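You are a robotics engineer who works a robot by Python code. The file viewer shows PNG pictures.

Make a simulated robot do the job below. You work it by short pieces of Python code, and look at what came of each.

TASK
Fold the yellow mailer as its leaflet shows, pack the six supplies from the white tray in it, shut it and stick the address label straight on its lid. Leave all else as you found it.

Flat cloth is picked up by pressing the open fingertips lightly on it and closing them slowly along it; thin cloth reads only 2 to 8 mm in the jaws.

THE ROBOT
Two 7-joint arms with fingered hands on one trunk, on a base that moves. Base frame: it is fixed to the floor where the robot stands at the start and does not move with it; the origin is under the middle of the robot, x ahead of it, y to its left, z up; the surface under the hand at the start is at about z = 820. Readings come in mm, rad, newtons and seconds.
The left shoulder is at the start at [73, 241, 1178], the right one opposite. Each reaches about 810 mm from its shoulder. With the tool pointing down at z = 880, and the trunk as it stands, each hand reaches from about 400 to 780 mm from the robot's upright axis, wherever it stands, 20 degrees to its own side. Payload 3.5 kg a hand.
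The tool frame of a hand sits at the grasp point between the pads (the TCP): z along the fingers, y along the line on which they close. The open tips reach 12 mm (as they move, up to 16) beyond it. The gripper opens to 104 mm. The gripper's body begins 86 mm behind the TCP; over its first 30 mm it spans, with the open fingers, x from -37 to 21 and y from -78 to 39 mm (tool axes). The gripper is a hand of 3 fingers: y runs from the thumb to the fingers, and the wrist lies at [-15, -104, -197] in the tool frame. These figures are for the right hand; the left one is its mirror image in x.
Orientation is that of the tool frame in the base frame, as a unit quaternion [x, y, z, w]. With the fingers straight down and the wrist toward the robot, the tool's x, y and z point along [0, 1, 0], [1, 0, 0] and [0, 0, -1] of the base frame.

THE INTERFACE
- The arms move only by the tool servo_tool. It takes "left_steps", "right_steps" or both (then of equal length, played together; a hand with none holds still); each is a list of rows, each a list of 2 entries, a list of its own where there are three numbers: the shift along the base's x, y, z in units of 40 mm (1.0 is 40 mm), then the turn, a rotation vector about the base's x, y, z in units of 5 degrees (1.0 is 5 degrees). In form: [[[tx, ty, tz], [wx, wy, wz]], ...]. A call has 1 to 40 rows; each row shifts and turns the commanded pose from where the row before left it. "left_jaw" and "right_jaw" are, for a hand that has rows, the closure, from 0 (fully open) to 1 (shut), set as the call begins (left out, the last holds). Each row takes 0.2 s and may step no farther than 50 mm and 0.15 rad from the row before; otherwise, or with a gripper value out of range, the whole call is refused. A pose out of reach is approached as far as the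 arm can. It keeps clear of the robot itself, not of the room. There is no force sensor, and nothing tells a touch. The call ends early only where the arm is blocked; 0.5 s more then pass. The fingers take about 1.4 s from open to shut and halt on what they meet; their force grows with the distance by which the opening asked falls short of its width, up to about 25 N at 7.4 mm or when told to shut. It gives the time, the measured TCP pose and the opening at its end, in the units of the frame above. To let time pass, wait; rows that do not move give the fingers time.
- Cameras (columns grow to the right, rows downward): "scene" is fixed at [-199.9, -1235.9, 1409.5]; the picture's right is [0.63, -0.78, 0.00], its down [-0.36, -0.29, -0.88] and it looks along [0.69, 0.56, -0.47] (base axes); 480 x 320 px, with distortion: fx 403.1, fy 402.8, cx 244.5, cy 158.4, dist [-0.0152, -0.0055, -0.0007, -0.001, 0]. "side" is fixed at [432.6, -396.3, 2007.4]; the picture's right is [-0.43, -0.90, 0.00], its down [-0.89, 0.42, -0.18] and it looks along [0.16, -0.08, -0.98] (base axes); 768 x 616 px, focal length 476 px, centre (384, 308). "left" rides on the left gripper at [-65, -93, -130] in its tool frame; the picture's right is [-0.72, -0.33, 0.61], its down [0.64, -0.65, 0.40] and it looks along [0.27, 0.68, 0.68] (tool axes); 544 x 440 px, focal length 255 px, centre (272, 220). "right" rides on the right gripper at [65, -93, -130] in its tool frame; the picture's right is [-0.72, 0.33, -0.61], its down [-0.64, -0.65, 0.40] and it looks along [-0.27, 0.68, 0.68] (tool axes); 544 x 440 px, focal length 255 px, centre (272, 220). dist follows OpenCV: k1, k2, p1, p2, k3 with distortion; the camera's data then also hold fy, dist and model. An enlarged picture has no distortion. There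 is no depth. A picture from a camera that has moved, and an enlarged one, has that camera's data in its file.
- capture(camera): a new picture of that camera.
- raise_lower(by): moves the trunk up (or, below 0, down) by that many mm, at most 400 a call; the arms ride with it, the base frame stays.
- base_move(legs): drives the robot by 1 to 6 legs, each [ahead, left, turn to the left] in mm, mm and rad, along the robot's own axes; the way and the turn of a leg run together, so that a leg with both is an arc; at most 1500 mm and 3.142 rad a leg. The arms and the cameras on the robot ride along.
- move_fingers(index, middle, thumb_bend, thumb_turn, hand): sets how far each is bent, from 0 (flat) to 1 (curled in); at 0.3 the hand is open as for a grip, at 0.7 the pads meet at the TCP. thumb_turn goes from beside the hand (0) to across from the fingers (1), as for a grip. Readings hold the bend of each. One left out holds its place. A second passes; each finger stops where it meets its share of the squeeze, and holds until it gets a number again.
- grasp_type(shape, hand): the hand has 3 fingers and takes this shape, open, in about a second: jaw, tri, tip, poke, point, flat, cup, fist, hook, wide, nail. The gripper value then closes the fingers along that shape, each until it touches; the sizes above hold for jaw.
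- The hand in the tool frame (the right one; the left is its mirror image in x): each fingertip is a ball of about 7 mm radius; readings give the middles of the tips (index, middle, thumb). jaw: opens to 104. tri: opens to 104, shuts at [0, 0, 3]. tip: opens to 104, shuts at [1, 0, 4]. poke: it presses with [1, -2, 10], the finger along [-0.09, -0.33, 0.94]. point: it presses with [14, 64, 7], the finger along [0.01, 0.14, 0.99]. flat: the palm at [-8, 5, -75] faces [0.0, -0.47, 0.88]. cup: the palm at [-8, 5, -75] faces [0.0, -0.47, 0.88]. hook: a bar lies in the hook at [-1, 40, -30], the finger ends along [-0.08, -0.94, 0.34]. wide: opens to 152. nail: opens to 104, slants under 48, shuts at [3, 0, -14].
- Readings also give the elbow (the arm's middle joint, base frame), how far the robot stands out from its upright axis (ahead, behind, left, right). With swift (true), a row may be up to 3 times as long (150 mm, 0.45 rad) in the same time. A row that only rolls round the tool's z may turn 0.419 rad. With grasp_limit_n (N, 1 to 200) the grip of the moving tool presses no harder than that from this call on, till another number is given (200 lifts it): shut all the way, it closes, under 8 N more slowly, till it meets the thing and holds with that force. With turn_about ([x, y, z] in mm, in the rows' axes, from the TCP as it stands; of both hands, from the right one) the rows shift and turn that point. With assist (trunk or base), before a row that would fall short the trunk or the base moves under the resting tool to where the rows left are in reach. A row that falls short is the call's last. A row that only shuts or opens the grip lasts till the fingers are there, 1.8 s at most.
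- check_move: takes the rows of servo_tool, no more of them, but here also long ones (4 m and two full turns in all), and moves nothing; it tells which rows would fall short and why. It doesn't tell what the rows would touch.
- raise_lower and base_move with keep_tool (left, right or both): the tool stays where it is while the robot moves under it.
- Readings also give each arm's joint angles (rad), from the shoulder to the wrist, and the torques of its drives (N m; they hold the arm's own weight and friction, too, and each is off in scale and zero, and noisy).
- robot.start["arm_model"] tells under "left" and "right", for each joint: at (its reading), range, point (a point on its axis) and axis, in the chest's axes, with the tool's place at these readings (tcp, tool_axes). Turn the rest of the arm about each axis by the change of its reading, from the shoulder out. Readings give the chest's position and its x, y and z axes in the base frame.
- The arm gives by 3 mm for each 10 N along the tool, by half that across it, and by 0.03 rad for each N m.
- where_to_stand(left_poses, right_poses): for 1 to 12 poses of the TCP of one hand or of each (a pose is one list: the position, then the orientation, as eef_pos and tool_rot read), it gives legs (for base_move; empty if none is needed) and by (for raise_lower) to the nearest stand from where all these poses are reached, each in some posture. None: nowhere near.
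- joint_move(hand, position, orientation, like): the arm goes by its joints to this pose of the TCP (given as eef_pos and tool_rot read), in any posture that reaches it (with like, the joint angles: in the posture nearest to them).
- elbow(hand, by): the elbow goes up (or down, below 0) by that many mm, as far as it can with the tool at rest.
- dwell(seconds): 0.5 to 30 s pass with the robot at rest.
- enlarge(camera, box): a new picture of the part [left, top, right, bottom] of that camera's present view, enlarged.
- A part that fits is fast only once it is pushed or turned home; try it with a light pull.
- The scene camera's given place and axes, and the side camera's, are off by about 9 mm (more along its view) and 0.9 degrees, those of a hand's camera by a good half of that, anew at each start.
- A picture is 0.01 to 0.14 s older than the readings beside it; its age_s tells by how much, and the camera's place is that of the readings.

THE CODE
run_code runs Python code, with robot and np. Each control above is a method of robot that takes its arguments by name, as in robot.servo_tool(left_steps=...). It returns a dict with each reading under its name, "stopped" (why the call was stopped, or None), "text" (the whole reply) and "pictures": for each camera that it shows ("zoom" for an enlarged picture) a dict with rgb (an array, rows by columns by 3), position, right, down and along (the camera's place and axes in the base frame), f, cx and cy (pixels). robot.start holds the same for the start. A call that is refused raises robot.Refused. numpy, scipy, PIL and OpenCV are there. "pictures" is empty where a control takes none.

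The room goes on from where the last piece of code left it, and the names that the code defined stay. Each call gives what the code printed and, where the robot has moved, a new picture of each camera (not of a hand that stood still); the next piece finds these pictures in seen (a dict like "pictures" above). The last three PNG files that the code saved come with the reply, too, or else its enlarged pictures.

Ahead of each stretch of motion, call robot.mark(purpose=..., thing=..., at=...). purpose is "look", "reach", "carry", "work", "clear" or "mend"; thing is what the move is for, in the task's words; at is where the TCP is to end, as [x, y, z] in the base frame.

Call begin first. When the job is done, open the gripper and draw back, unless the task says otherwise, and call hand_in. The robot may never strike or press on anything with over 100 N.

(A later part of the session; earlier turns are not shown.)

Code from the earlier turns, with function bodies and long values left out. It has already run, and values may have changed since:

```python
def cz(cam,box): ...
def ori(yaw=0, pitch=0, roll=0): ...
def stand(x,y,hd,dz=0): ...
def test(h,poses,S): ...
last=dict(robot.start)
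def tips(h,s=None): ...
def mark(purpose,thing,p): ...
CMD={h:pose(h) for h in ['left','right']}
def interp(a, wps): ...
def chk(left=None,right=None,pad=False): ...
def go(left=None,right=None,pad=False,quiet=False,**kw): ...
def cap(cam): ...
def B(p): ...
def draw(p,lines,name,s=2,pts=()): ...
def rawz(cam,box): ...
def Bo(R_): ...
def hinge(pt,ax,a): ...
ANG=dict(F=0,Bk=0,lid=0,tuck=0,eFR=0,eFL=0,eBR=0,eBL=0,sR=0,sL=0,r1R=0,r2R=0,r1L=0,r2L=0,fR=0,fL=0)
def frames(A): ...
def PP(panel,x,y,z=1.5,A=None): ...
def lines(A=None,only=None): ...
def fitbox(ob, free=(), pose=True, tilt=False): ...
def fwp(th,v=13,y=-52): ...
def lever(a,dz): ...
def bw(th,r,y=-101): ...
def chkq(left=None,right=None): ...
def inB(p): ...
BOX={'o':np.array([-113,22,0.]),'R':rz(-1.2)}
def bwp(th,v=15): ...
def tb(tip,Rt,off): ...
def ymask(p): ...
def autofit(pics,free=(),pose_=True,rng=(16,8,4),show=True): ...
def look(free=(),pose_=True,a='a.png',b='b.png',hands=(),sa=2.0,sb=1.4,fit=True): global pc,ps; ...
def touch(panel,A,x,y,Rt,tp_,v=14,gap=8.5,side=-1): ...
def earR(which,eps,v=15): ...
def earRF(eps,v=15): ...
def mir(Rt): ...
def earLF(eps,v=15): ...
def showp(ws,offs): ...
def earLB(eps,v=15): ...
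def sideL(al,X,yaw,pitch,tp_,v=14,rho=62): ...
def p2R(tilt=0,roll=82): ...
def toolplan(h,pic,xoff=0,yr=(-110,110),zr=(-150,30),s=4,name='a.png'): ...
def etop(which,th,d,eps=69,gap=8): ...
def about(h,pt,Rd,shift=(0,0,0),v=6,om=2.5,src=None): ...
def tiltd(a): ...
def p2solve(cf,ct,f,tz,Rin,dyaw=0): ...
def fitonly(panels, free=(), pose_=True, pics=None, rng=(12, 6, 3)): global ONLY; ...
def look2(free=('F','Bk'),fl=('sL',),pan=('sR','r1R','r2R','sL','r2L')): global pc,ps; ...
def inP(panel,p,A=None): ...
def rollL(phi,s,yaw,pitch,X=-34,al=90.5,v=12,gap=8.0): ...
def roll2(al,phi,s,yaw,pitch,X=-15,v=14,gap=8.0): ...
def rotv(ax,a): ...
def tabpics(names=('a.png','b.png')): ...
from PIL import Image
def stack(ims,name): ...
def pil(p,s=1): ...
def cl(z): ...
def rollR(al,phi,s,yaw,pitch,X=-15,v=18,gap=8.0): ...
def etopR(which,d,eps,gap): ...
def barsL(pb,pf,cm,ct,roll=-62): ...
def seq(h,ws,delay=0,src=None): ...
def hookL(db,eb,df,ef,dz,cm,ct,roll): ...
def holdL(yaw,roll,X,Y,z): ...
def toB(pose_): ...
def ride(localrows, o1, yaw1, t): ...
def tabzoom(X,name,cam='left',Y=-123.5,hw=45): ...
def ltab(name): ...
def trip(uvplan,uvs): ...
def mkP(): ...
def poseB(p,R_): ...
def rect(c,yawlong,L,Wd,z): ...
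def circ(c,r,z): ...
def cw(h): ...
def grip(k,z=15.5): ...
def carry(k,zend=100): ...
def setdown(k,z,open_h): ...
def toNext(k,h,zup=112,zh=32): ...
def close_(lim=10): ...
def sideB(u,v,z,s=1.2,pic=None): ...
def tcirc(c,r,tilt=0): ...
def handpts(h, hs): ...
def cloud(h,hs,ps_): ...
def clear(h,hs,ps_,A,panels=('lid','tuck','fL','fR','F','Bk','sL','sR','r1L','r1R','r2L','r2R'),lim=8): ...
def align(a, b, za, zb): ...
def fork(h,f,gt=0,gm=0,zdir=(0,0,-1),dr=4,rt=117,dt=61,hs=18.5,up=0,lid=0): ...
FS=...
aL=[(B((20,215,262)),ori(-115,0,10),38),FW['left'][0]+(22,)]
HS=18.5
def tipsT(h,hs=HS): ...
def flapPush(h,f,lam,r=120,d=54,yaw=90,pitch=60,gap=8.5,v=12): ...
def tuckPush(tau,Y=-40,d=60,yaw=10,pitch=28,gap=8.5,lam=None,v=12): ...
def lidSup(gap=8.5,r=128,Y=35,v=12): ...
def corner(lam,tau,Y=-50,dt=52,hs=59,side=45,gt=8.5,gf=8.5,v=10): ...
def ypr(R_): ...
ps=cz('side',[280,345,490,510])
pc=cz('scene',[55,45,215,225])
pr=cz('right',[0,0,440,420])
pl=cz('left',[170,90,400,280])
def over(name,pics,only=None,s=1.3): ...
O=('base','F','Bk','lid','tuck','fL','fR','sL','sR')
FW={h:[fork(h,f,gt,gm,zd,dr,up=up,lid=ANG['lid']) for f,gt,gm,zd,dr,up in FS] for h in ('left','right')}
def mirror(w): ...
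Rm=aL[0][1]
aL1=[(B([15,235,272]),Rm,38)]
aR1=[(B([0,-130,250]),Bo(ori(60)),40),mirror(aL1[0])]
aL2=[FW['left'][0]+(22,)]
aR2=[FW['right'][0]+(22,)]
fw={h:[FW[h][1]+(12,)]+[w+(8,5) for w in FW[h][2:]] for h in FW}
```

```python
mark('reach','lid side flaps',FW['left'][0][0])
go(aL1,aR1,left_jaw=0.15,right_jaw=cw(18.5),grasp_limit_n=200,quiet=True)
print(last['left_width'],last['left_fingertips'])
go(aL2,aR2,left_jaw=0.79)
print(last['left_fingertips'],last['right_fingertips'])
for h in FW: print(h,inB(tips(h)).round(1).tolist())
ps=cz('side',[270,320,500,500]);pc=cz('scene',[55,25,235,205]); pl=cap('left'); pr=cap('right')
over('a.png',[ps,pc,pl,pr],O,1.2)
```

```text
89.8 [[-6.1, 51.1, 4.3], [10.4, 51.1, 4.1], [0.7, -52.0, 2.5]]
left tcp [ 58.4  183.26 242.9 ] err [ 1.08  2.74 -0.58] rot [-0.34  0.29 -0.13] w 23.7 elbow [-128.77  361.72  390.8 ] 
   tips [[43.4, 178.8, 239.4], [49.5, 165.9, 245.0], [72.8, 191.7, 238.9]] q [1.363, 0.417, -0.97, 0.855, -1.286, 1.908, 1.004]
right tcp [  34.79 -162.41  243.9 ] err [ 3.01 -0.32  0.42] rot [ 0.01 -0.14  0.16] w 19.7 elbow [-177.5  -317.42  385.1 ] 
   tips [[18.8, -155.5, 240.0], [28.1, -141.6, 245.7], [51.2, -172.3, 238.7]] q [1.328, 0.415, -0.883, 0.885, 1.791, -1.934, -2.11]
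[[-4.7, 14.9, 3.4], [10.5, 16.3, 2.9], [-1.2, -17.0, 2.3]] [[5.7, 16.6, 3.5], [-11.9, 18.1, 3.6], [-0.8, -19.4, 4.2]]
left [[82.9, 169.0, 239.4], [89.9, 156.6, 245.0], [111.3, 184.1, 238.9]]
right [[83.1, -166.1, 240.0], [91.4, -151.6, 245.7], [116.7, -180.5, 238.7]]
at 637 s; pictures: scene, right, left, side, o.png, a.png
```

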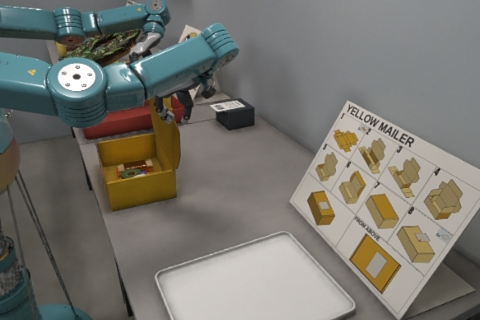

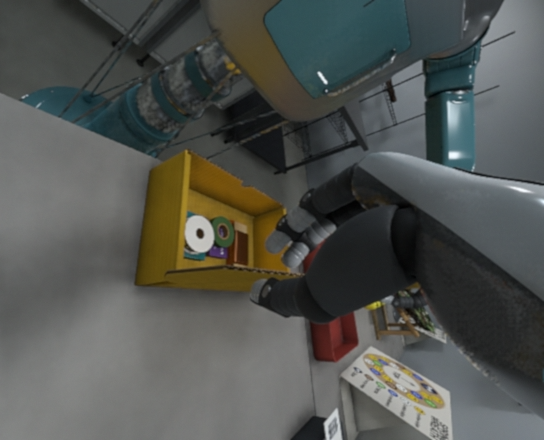

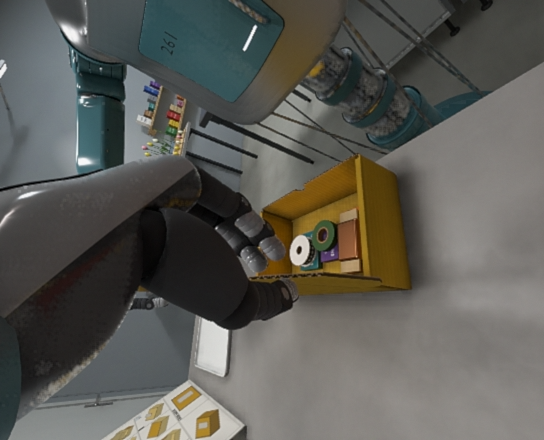

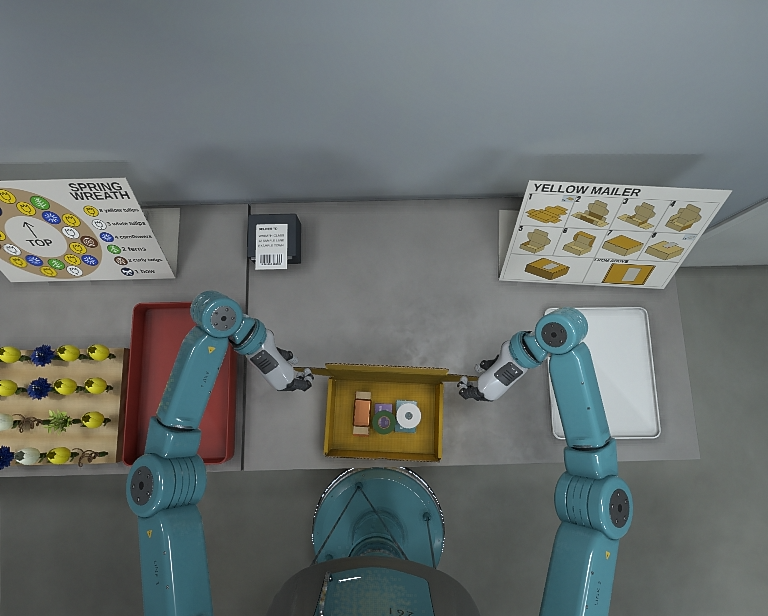

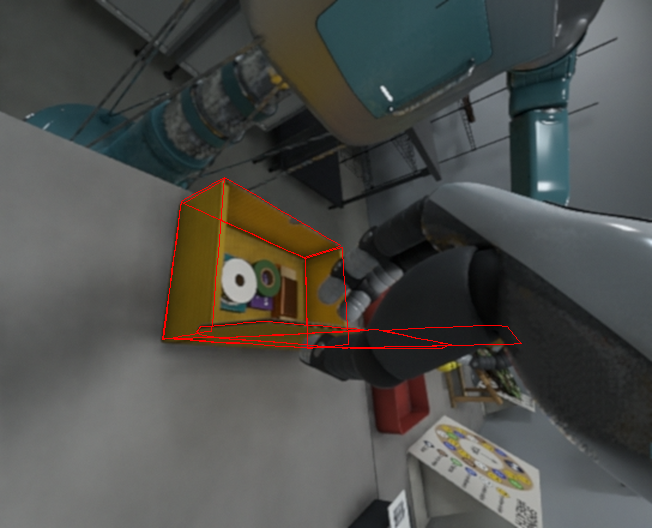

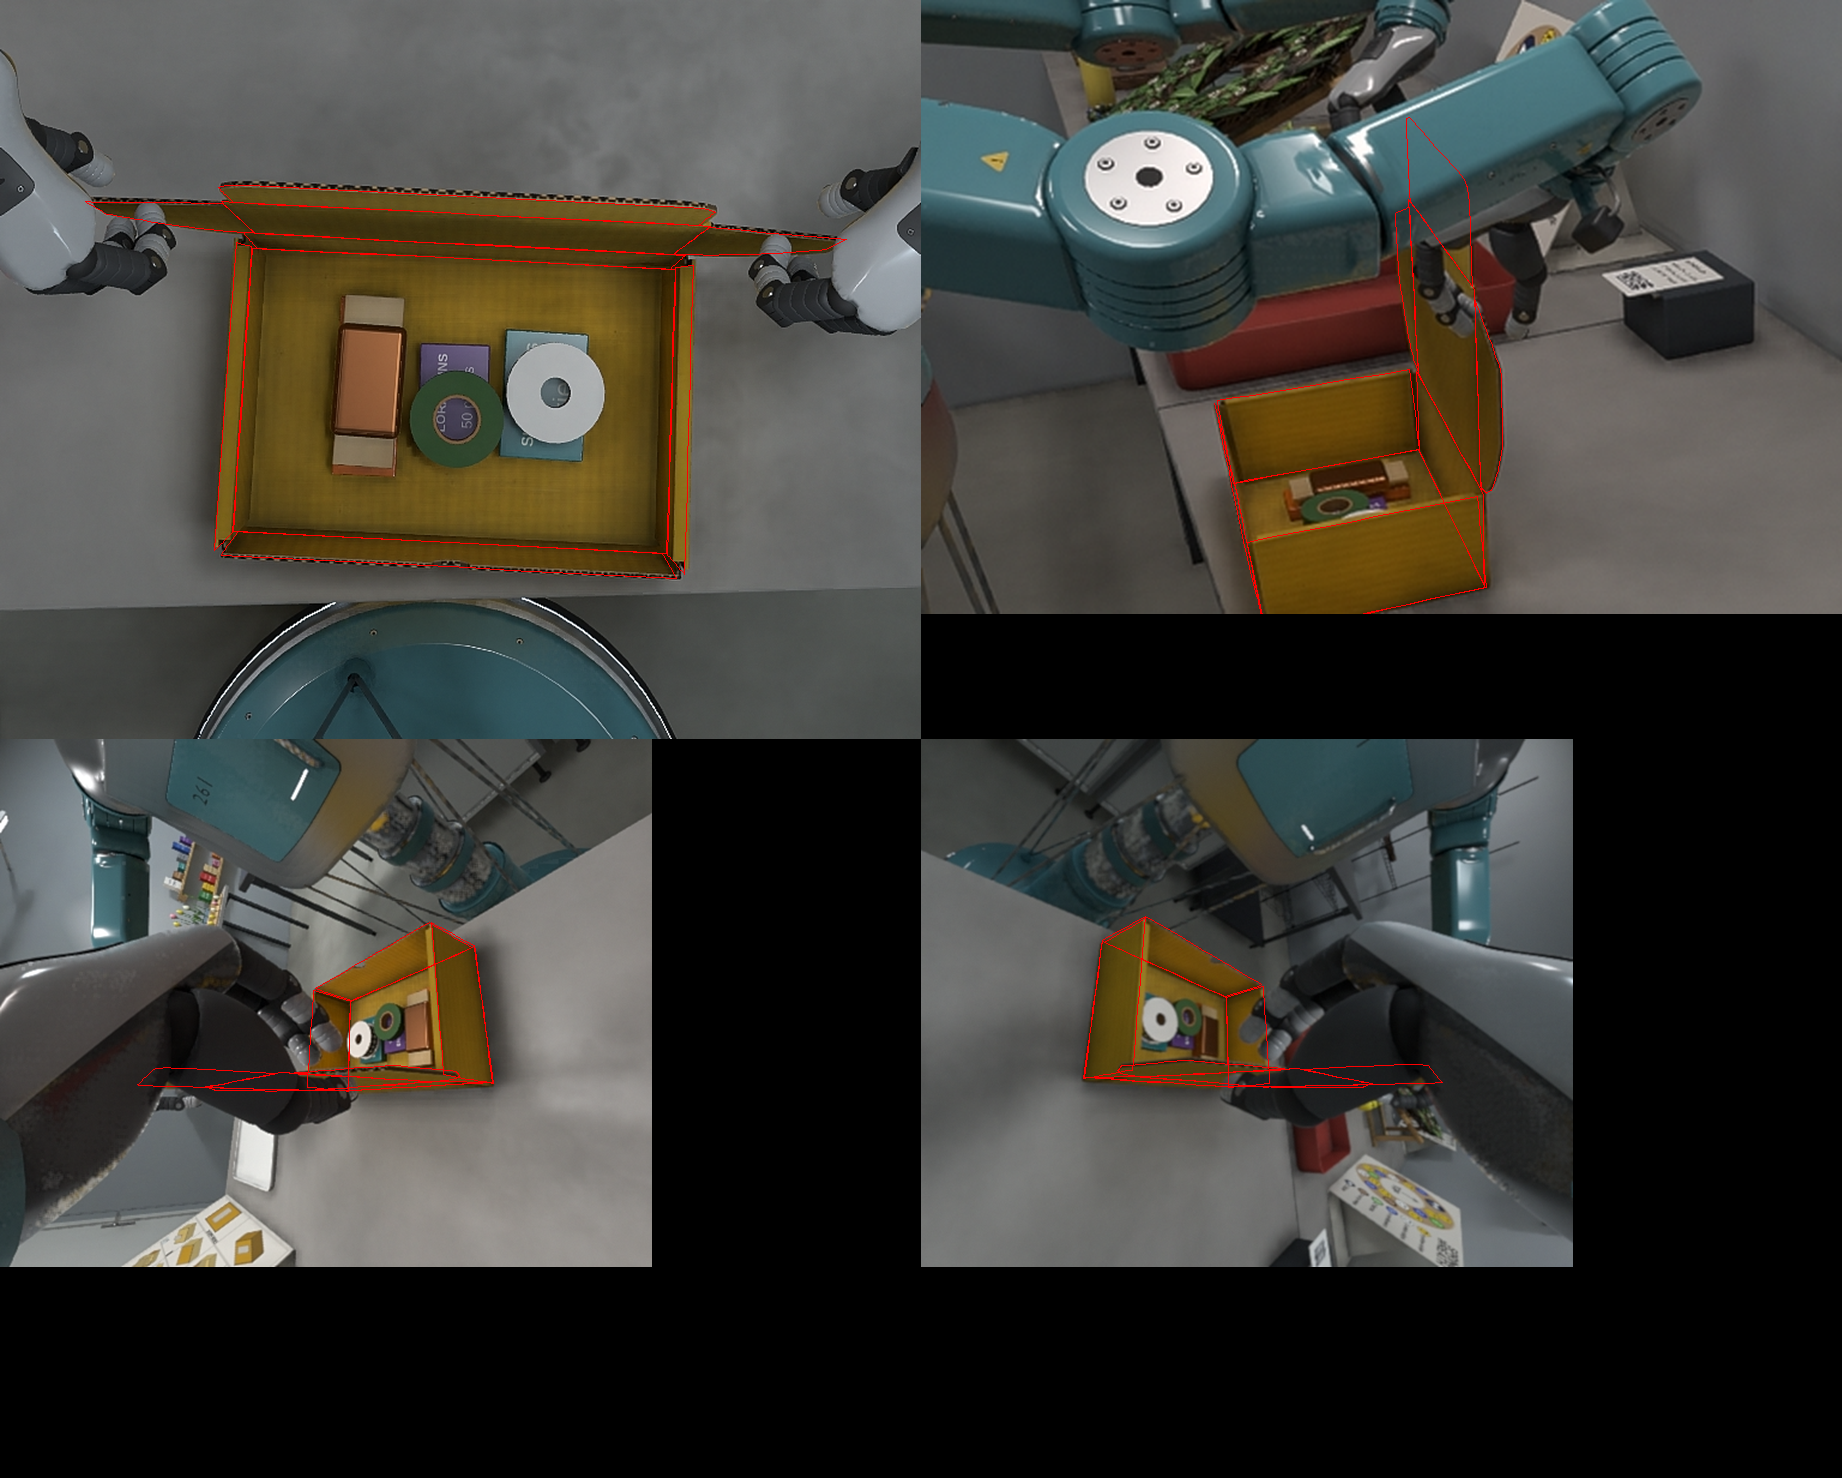

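```python
def off(w,d): return (w[0]+BOX['R']@np.array(d,float),)+tuple(w[1:])
mark('work','lid side flaps',FW['left'][-1][0])
fl=[off(FW['left'][1],[0,-1,0])+(12,)]+[w+(8,5) for w in FW['left'][2:5]]
fr=[off(FW['right'][1],[-3,0,0])+(12,)]+[off(w,[-1.5,0,0])+(8,5) for w in FW['right'][2:5]]
go(fl,fr,left_jaw=0.762)
print(last['left_fingertips'],last['right_fingertips'])
for h in FW: print(h,inB(tips(h)).round(1).tolist())
ps=cz('side',[270,320,500,500]);pc=cz('scene',[55,45,235,225]); pl=cap('left'); pr=cap('right')
ANG.update(fL=50,fR=50)
over('a.png',[ps,pc,pl,pr],O,1.2)
```

```text
left tcp [ 16.48 160.7  205.7 ] err [-0.09  1.43 -1.22] rot [ 0.18 -0.16 -0.16] w 24.2 elbow [-204.24  467.97  336.4 ] 
   tips [[11.4, 142.1, 201.8], [28.3, 141.1, 205.3], [17.5, 182.7, 201.4]] q [1.031, 0.81, -0.934, 1.798, -1.62, 1.131, 2.377]
right tcp [  -3.96 -135.58  206.1 ] err [ 2.9  -0.66 -0.82] rot [-0.01  0.01 -0.04] w 20.5 elbow [-269.07 -408.17  330.6 ] 
   tips [[-5.9, -118.1, 202.9], [9.3, -120.4, 205.5], [-6.6, -154.0, 201.5]] q [0.974, 0.796, -0.852, 1.81, 1.489, -1.173, -0.756]
[[-6.4, 18.1, 4.2], [10.8, 19.8, 4.1], [1.0, -22.2, 2.8]] [[5.7, 16.6, 3.5], [-9.8, 17.1, 4.0], [0.0, -18.9, 3.1]]
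left [[53.7, 130.1, 201.8], [70.6, 130.3, 205.3], [56.8, 171.0, 201.4]]
right [[55.8, -130.7, 202.9], [71.1, -131.9, 205.5], [57.7, -166.6, 201.5]]
at 641 s; pictures: scene, right, left, side, o.png, a.png
```

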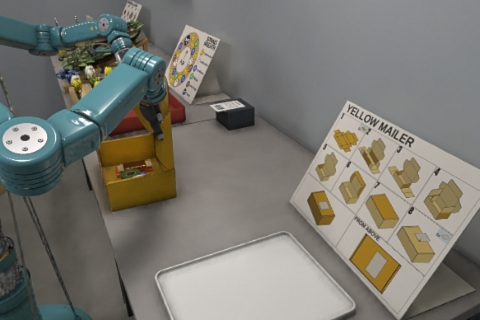

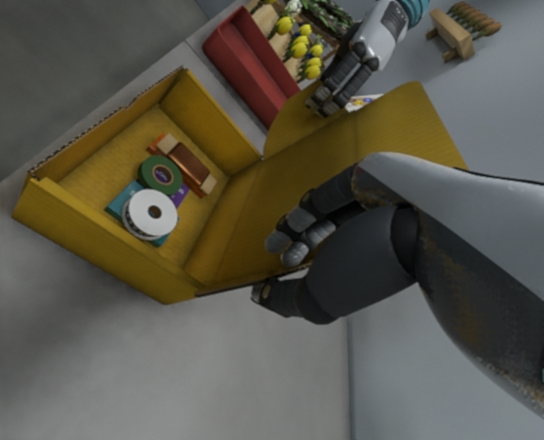

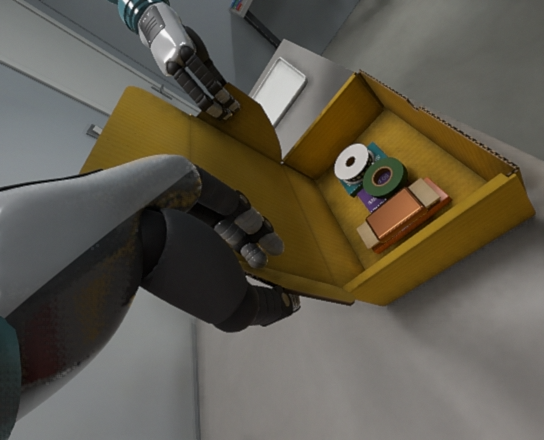

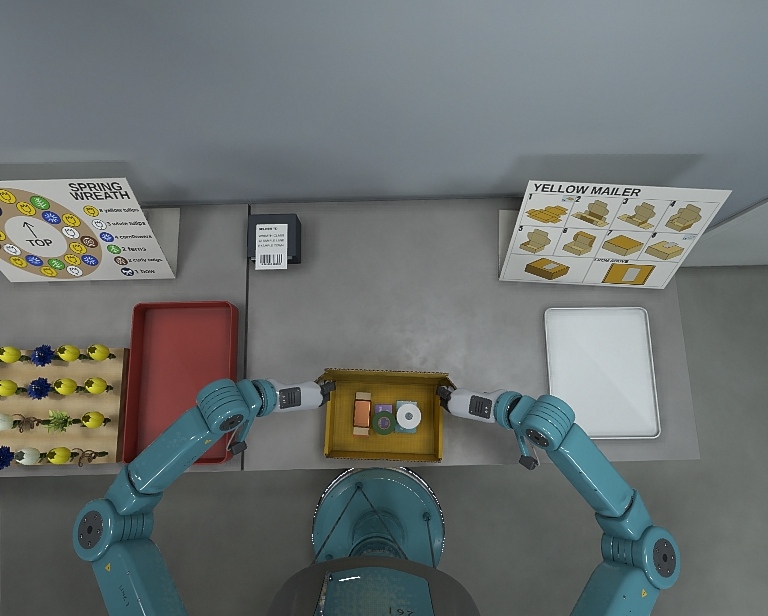

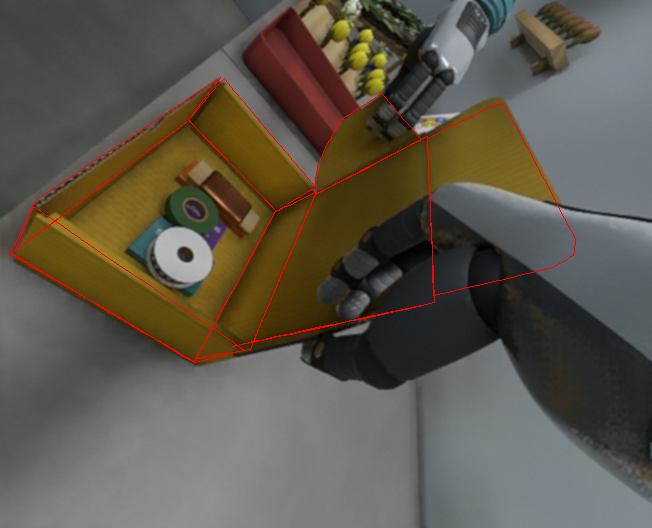

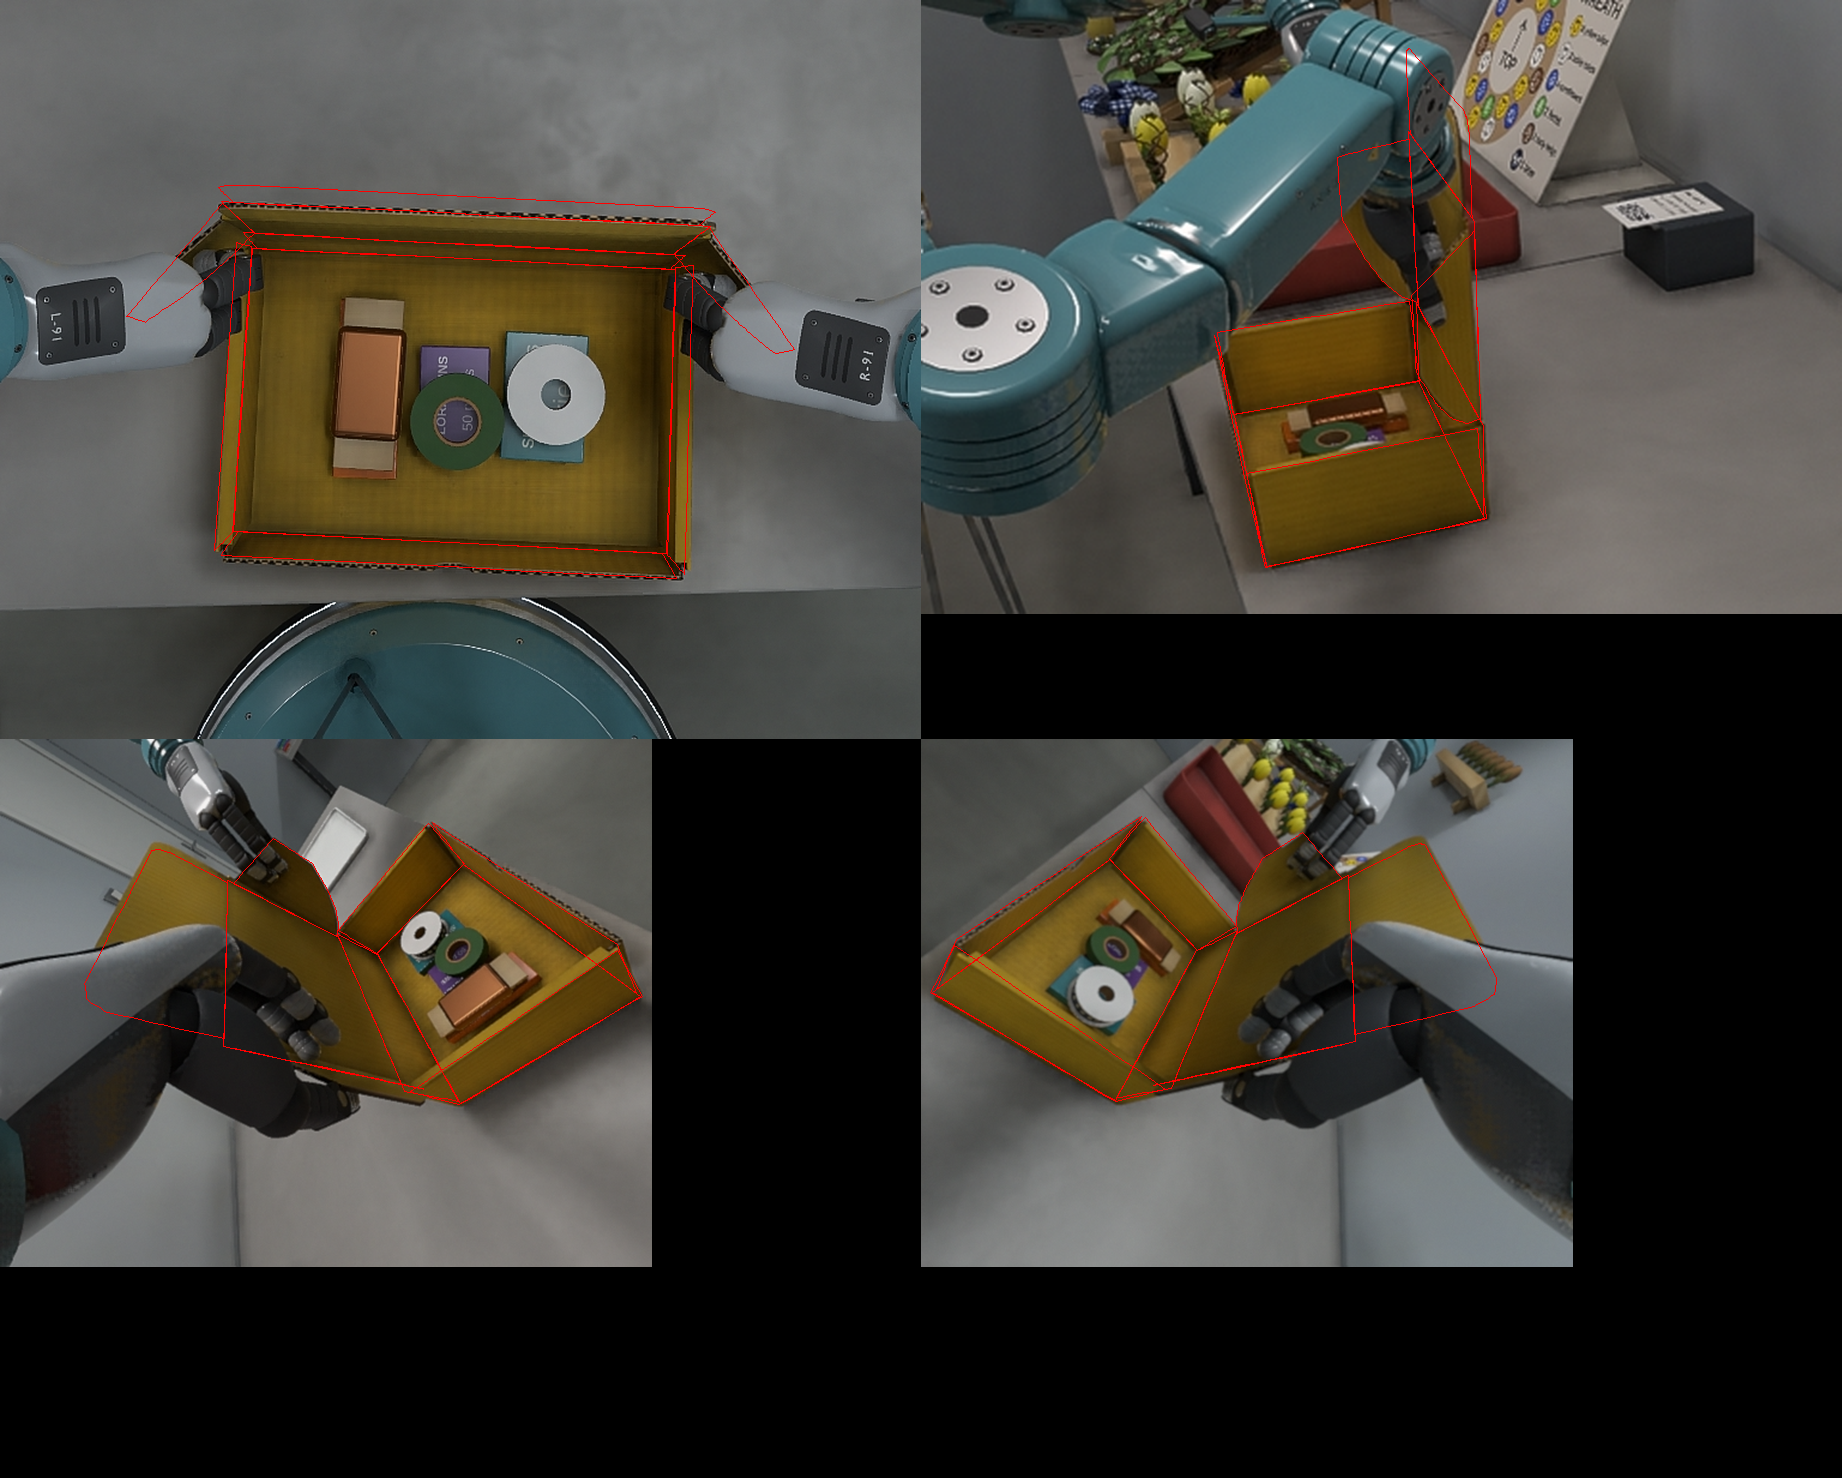

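```python
fl=[off(w,[-1.5,-1.5,0])+(8,5) for w in FW['left'][5:]]
fr=[off(w,[-3,1,0])+(8,5) for w in FW['right'][5:]]
go(fl,fr)
for h in FW: print(h,inB(tips(h)).round(1).tolist())
ps=cz('side',[270,320,500,500]);pc=cz('scene',[55,45,235,225]); pl=cap('left'); pr=cap('right')
ANG.update(fL=96,fR=96,lid=3)
over('a.png',[ps,pc,pl,pr],O,1.2)
```

```text
left tcp [  4.27 121.26 208.9 ] err [ 0.49  2.04 -0.9 ] rot [0.09 0.01 0.27] w 24.3 elbow [-257.3   339.84  203.2 ] 
   tips [[15.2, 102.9, 208.8], [25.6, 115.3, 208.5], [-6.9, 134.6, 202.9]] q [0.513, 0.248, -0.272, 2.063, -2.466, 1.576, 3.018]
right tcp [-12.09 -95.65 210.2 ] err [ 1.53 -1.74  0.4 ] rot [ 0.11  0.24 -0.11] w 20.2 elbow [-281.34 -398.17  301.6 ] 
   tips [[-2.2, -80.7, 209.8], [8.0, -93.9, 208.8], [-26.0, -105.3, 204.3]] q [0.84, 0.75, -0.822, 2.073, 0.913, -1.134, 0.318]
left [[60.4, 91.2, 208.8], [69.8, 104.3, 208.5], [36.0, 121.2, 202.9]]
right [[56.6, -93.2, 209.8], [67.8, -105.5, 208.8], [34.8, -119.5, 204.3]]
at 644 s; pictures: scene, right, left, side, o.png, a.png
```

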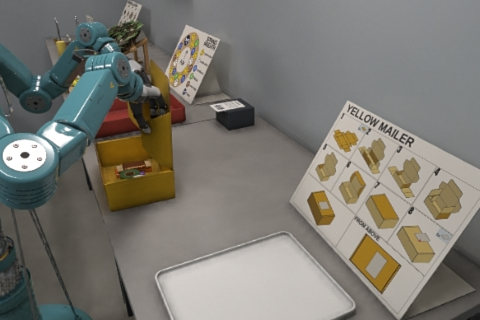

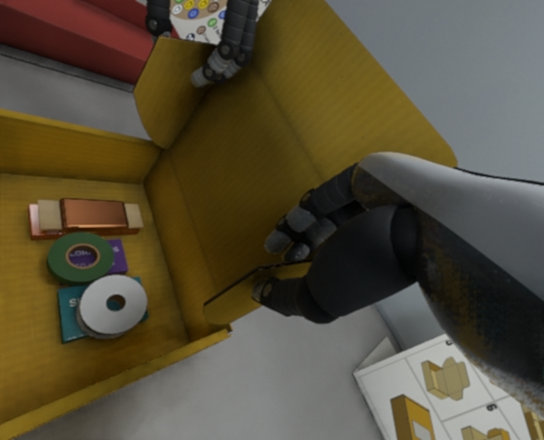

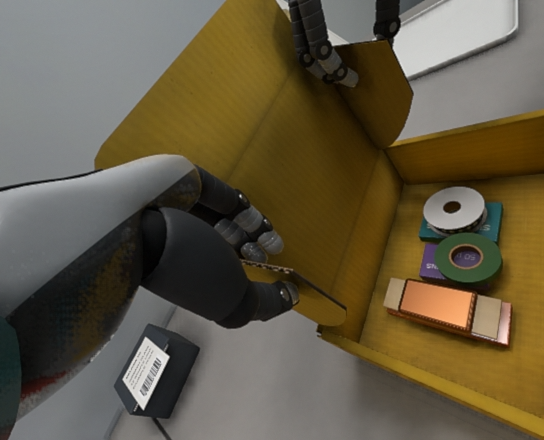

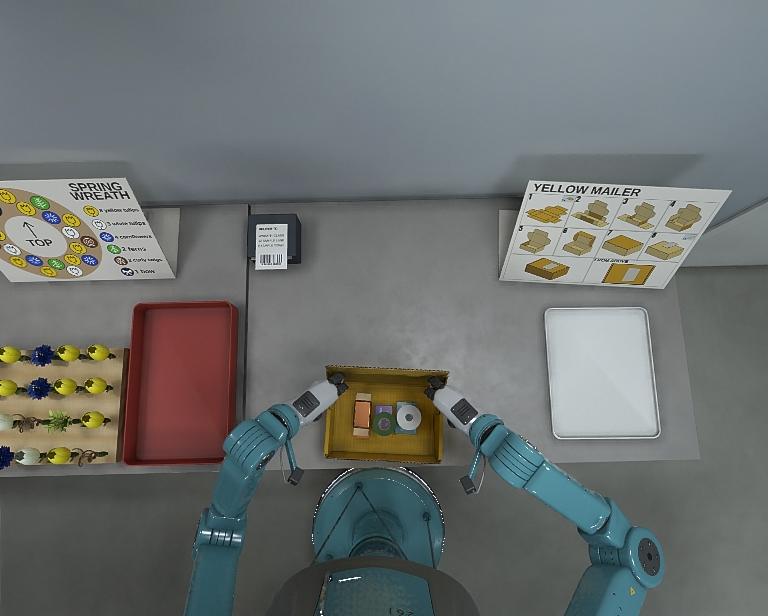

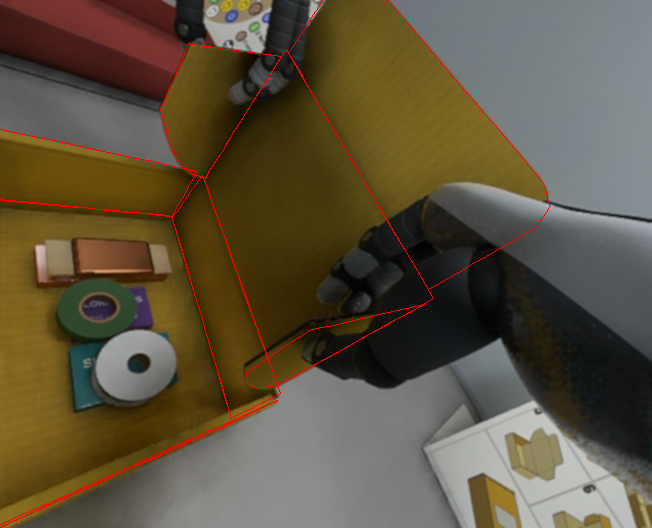

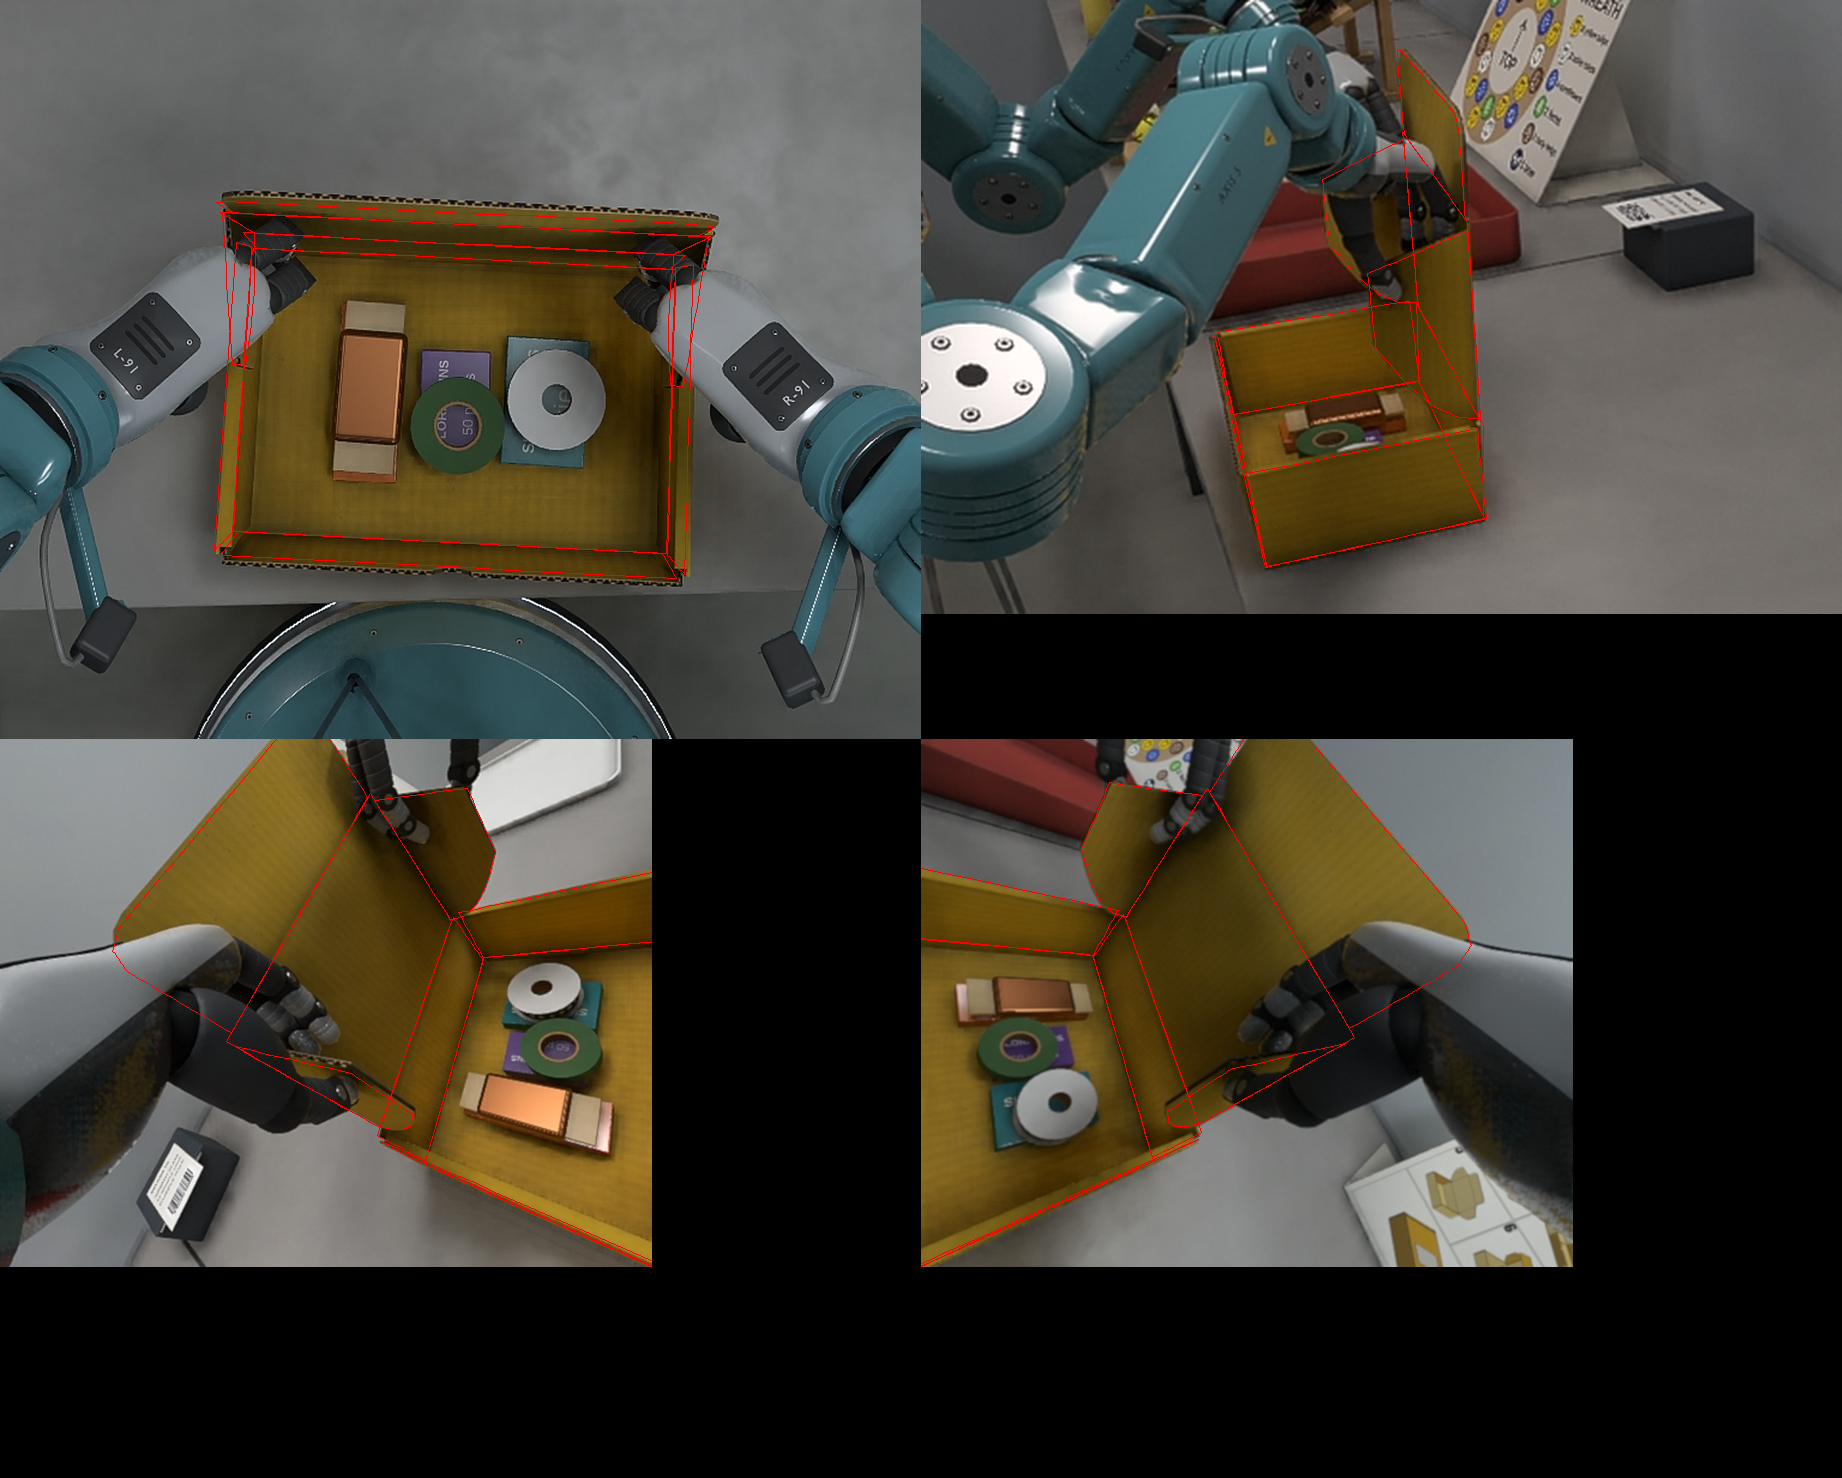

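```python
BOX['o']=np.array([-54.3,15.8,0]); ANG.update(lid=1,fL=50,fR=50)
w=lidSup(); print(inB(w[0]),ypr(w[1]),'wrist',inB(w[0]+w[1]@[15,-104,-197]), clear('left',HS,w[:2],ANG,lim=15),HS)
for t in (0,20,40,60,80):
    w2=tuckPush(t); print(t,inB(w2[0]),ypr(w2[1]),'wrist',inB(w2[0]+w2[1]@[-15,-104,-197]), clear('right',HS,w2[:2],dict(ANG,tuck=t),lim=15), clear('left',HS,w[:2],dict(ANG,tuck=t),lim=15))
upL=(CMD['left'][0]+[0,0,42],CMD['left'][1],14)
chk([upL])
chk([upL,off(w,[-40,0,20])])
for f,l in ((48,0),(97,0),(97,55)):
    w3=flapPush('left',f,l); print(f,l,inB(w3[0]),ypr(w3[1]),'wrist',inB(w3[0]+w3[1]@[15,-104,-197]))
S=stand(-477.2,46.5,-4,100)
test('left',{'sup':w[:2]},S)
```

```text
[ 76.96  20.09 215.24] ('z', array([ 0.84, -0.45, -0.31]), 'y', array([0.47, 0.88, 0.  ])) wrist [-141.38   18.4   261.85] ['lid/idx1.0 -0'] 18.5
0 [ 96.19 -40.7  300.52] ('z', array([ 0.46,  0.08, -0.88]), 'y', array([0.87, 0.15, 0.47])) wrist [-82.71 -87.48 425.63] ['tuck/idx0.0 0'] ['lid/idx1.0 -0']
20 [ 75.04 -40.7  301.62] ('z', array([ 0.46,  0.08, -0.88]), 'y', array([0.87, 0.15, 0.47])) wrist [-103.86  -87.48  426.73] ['tuck/idx0.0 0'] ['lid/idx1.0 -0']
40 [ 54.67 -40.7  295.3 ] ('z', array([ 0.46,  0.08, -0.88]), 'y', array([0.87, 0.15, 0.47])) wrist [-124.24  -87.48  420.42] ['tuck/idx0.0 -0'] ['lid/idx1.0 -0']
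60 [ 37.65 -40.7  282.22] ('z', array([ 0.46,  0.08, -0.88]), 'y', array([0.87, 0.15, 0.47])) wrist [-141.25  -87.48  407.34] ['tuck/idx0.0 -0'] ['lid/idx1.0 -0']
80 [ 26.24 -40.7  263.97] ('z', array([ 0.46,  0.08, -0.88]), 'y', array([0.87, 0.15, 0.47])) wrist [-152.67  -87.48  389.08] ['tuck/idx0.0 -0'] ['lid/idx1.0 -0', 'tuck/body0.0 6']
3 rows: every row is in reach
19 rows: left hand would fall short: row 7, 8, 9, 10, 11, 12, 13, 14, 15, 16, 17, 18, 19 (row 7: the arm would meet the robot's body; short by 4.0 mm and 0.105 rad; another posture of the arm reaches the last pose; with assist the robot looks for a place from which the rows are in reach)
left fingertips at the last pose, as now bent (base frame): [[443.0, -361.0, 1059.0], [440.0, -357.0, 1043.0], [410.0, -379.0, 1054.0]]
48 0 [ 67.15 179.38 191.29] ('z', array([ 0.  , -0.87, -0.5 ]), 'y', array([ 0.  , -0.5 ,  0.87])) wrist [ 82.15 401.98 199.72]
97 0 [ 43.12 135.59 193.22] ('z', array([ 0.  , -0.87, -0.5 ]), 'y', array([ 0.  , -0.5 ,  0.87])) wrist [ 58.12 358.2  201.65]
97 55 [-39.26 135.23 103.55] ('z', array([ 0.  , -0.87, -0.5 ]), 'y', array([ 0.  , -0.5 ,  0.87])) wrist [-24.26 357.83 111.98]
  sup err 0.000 q [ 1.   0.3 -1.6  2.  -0.5 -1.9  3. ] elbow [-159.43  322.11  260.97] reach 362
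at 644 s; pictures: scene, side
```

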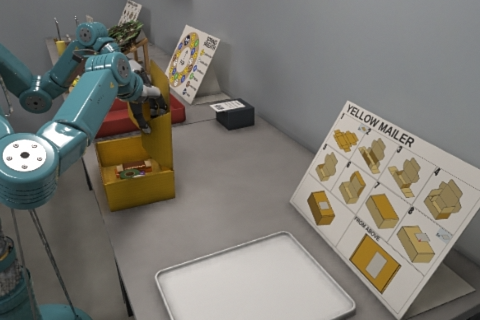

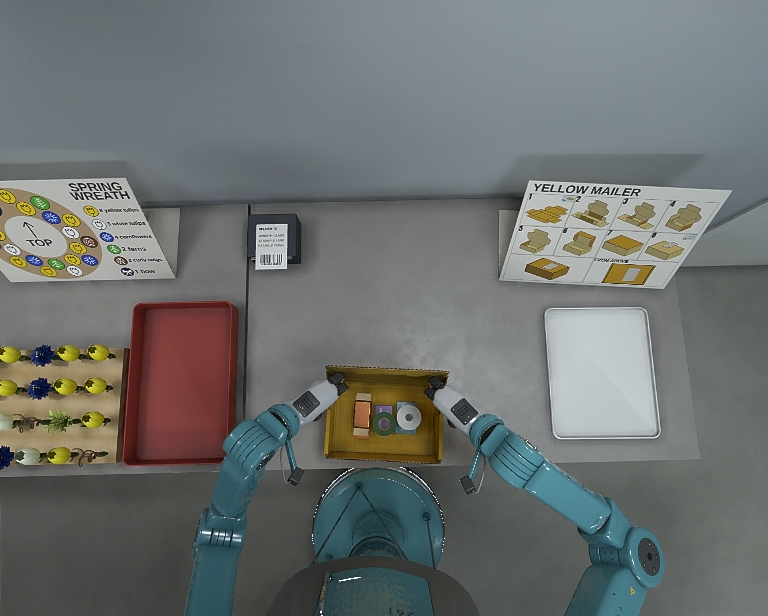

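```python
def lidSup2(gap=8.5,r=141,Y=8,yaw=-56,pitch=66,v=12,lid=1):
    R_=Bo(ori(yaw,pitch)); M=frames(dict(ANG,lid=lid))['lid']; c=B((M@[166+r,Y,1.5,1])[:3]); n=BOX['R']@M[:3,2]
    P,Rr,N=cloud('left',59,(np.zeros(3),R_)); d=P@n-Rr; i=d.argmin()
    return (c+n*(gap-7+Rr[i])-P[i],R_,v)
sup=lidSup2(); print(inB(sup[0]),'wrist',inB(sup[0]+sup[1]@[15,-104,-197]))
for t in (0,60,75,82):
    print(t,clear('left',59,sup[:2],dict(ANG,tuck=t,fL=58),lim=20))
un={h:fork(h,70,0,2.2,(0.22,-0.14,-1),6,lid=1.2) for h in FW}
l1=[off(un['left'],[0,0,0])+(9,6),off(un['left'],[-14,4,40])+(14,)]
r1=[off(un['right'],[0,0,0])+(9,6),off(un['right'],[-14,-4,40])+(14,)]
l2=[(B([5,125,235]),Bo(ori(-82,36)),30),(sup[0]+BOX['R']@[-42,48,14],Bo(ori(-66,62)),30),off(sup,[-8,6,0])[:2]+(25,)]
tp=lambda t,**k: tuckPush(t,Y=2,yaw=15,lam=1,**k)
r2=[(B([45,-75,325]),Bo(ori(40,14)),30),off(tp(0,gap=14),[0,0,38])[:2]+(28,),tp(0,gap=14)[:2]+(13,)]
r3=[tp(t,v=8) for t in (0,15,30,45,60,72,82)]
chk(l1,r1); chk(l1+l2); chk(None,r1+r2+r3)
for h,a,src,hs in (('left',l2,l1[-1],59),('right',r2,r1[-1],18.5)):
    for w in interp(src[:2],a):
        print(h,inB(w[0]).round(),clear(h,hs,w,dict(ANG,fL=55,fR=55),lim=14))
```

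```text
[ 66.36  24.77 172.22] wrist [-45.49 217.43 157.34]
0 ['lid/mid0.0 -0', 'tuck/mid1.0 9', 'fL/body0.8 7']
60 ['lid/mid0.0 -0', 'tuck/mid2.0 4', 'fL/body0.8 7']
75 ['lid/mid0.0 -0', 'tuck/mid2.0 -3', 'fL/body0.8 7']
82 ['lid/mid0.0 -0', 'tuck/mid2.0 -7', 'fL/body0.8 7']
9 rows: every row is in reach
22 rows: every row is in reach
36 rows: every row is in reach
left [ 30. 134. 246.] []
left [ 24. 132. 243.] []
left [ 17. 129. 240.] []
left [ 11. 127. 238.] []
left [  5. 125. 235.] []
left [  9. 115. 225.] []
left [ 13. 104. 215.] []
left [ 17.  94. 206.] []
left [ 20.  83. 196.] []
left [ 24.  73. 186.] []
left [ 36.  59. 182.] []
left [ 47.  45. 177.] ['fL/body0.5 14']
left [ 58.  31. 172.] ['lid/mid0.0 8']
right [  38. -121.  268.] []
right [  41. -106.  287.] []
right [ 43. -90. 306.] []
right [ 45. -75. 325.] []
right [ 59. -56. 328.] []
right [ 74. -38. 332.] ['tuck/mid0.0 8']
right [ 88. -19. 335.] ['tuck/idx0.0 9']
right [103.  -0. 338.] ['tuck/thm0.0 10']
right [103.  -0. 325.] ['tuck/idx0.0 7']
right [103.  -0. 313.] ['tuck/idx0.0 5']
right [103.  -0. 300.] ['tuck/idx0.0 6']
at 644 s; pictures: scene, side
```

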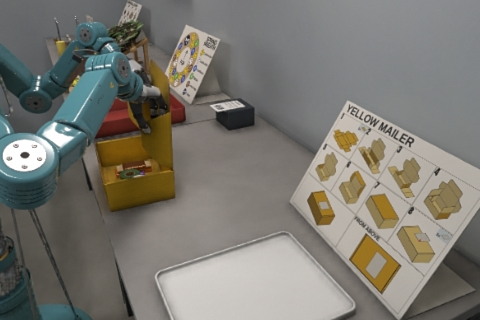

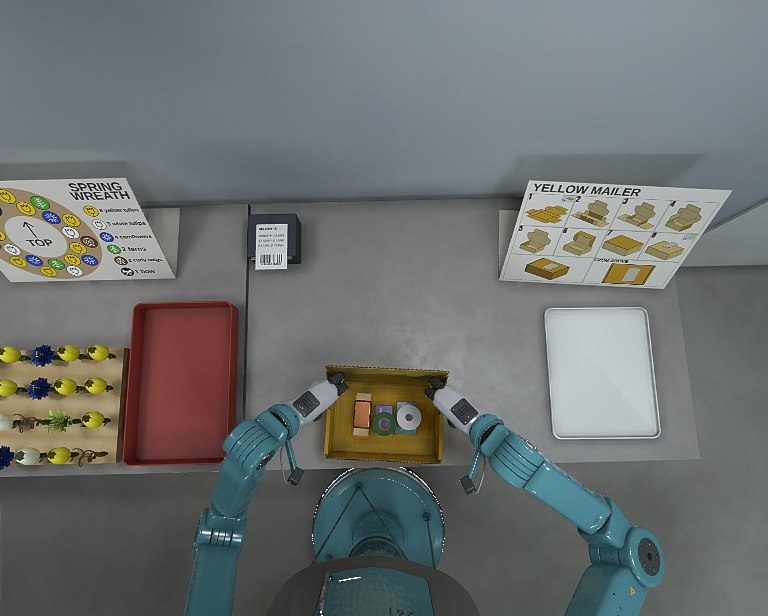

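```python
for yaw in (-45,-55):
  for pitch in (66,72,78):
    for r in (130,136):
        s_=lidSup2(r=r,yaw=yaw,pitch=pitch)
        A=dict(ANG,tuck=82,fL=58)
        print(yaw,pitch,r,inB(s_[0]+s_[1]@[15,-104,-197]).round(),inB(s_[0]+s_[1]@[-65,-93,-130]).round(),clear('left',59,s_[:2],A,panels=('tuck','fL','F','sL','r1L','r2L'),lim=25))
```

```text
-45 66 130 [-84. 188. 146.] [-94.  85. 129.] ['tuck/mid2.0 5', 'F/cam0.0 24']
-45 66 136 [-83. 188. 152.] [-93.  85. 135.] ['tuck/mid2.0 -1']
-45 72 130 [-78. 182. 121.] [-87.  78. 110.] ['tuck/mid2.0 9', 'F/cam0.0 5', 'sL/body1.8 13', 'r1L/body1.8 13', 'r2L/body1.8 18']
-45 72 136 [-77. 182. 127.] [-86.  78. 116.] ['tuck/mid2.0 3', 'F/cam0.0 11', 'sL/body2.0 17', 'r1L/body2.0 17', 'r2L/body1.8 22']
-45 78 130 [-70. 174.  96.] [-79.  69.  93.] ['tuck/mid2.0 14', 'F/cam0.0 -10', 'sL/body1.8 -7', 'r1L/body1.7 -7', 'r2L/body1.7 -2']
-45 78 136 [-70. 174. 102.] [-78.  69.  99.] ['tuck/mid2.0 8', 'F/cam0.0 -5', 'sL/body1.8 -4', 'r1L/body1.8 -4', 'r2L/body1.8 1']
-55 66 130 [-50. 215. 146.] [-78. 115. 129.] ['tuck/mid2.0 4', 'fL/body0.8 9', 'F/cam0.0 24', 'sL/cam0.0 25', 'r1L/cam0.0 22', 'r2L/cam0.0 23']
-55 66 136 [-49. 215. 152.] [-77. 115. 135.] ['tuck/mid2.0 -2', 'fL/body0.8 9']
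-55 72 130 [-45. 208. 121.] [-72. 107. 110.] ['tuck/mid2.0 8', 'fL/body1.0 8', 'F/cam0.0 8', 'sL/cam0.0 12', 'r1L/cam0.0 7', 'r2L/cam0.0 8']
-55 72 136 [-45. 208. 127.] [-72. 107. 116.] ['tuck/mid2.0 2', 'fL/body1.0 8', 'F/cam0.0 14', 'sL/cam0.0 17', 'r1L/cam0.0 13', 'r2L/cam0.0 13']
-55 78 130 [-39. 199.  96.] [-65.  98.  93.] ['tuck/mid2.0 13', 'fL/body0.8 9', 'F/cam0.0 1', 'sL/cam0.5 2', 'r1L/cam0.3 -2', 'r2L/cam0.3 -2']
-55 78 136 [-38. 199. 102.] [-65.  98.  99.] ['tuck/mid2.0 7', 'fL/body1.0 7', 'F/cam0.0 4', 'sL/cam0.3 7', 'r1L/cam0.3 3', 'r2L/cam0.3 3']
at 644 s; pictures: none, as the robot has not moved
```

```python
mark('clear','lid side flaps',l1[-1][0])
go(l1,r1)
ps=cz('side',[270,320,500,500]);pc=cz('scene',[55,45,235,225]); pl=cap('left'); pr=cap('right')
over('a.png',[ps,pc,pl,pr],O,1.2)
```

```text
left tcp [ -8.17 149.22 248.2 ] err [ 0.06  0.31 -0.16] rot [ 0.17 -0.27  0.11] w 25.0 elbow [-222.76  376.39  235.6 ] 
   tips [[-5.4, 128.1, 246.2], [9.0, 135.2, 248.5], [-14.0, 167.6, 243.6]] q [0.66, 0.379, -0.255, 2.032, -2.122, 1.695, 2.691]
right tcp [ -26.74 -123.99  248.  ] err [ 1.74 -1.32 -0.36] rot [ 0.02  0.08 -0.17] w 21.1 elbow [-277.58 -418.66  337.5 ] 
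   tips [[-23.5, -106.5, 245.8], [-8.9, -114.5, 247.4], [-34.7, -140.5, 242.9]] q [0.983, 0.85, -0.817, 2.035, 1.314, -1.171, -0.22]
at 646 s; pictures: scene, right, left, side, o.png, a.png
```

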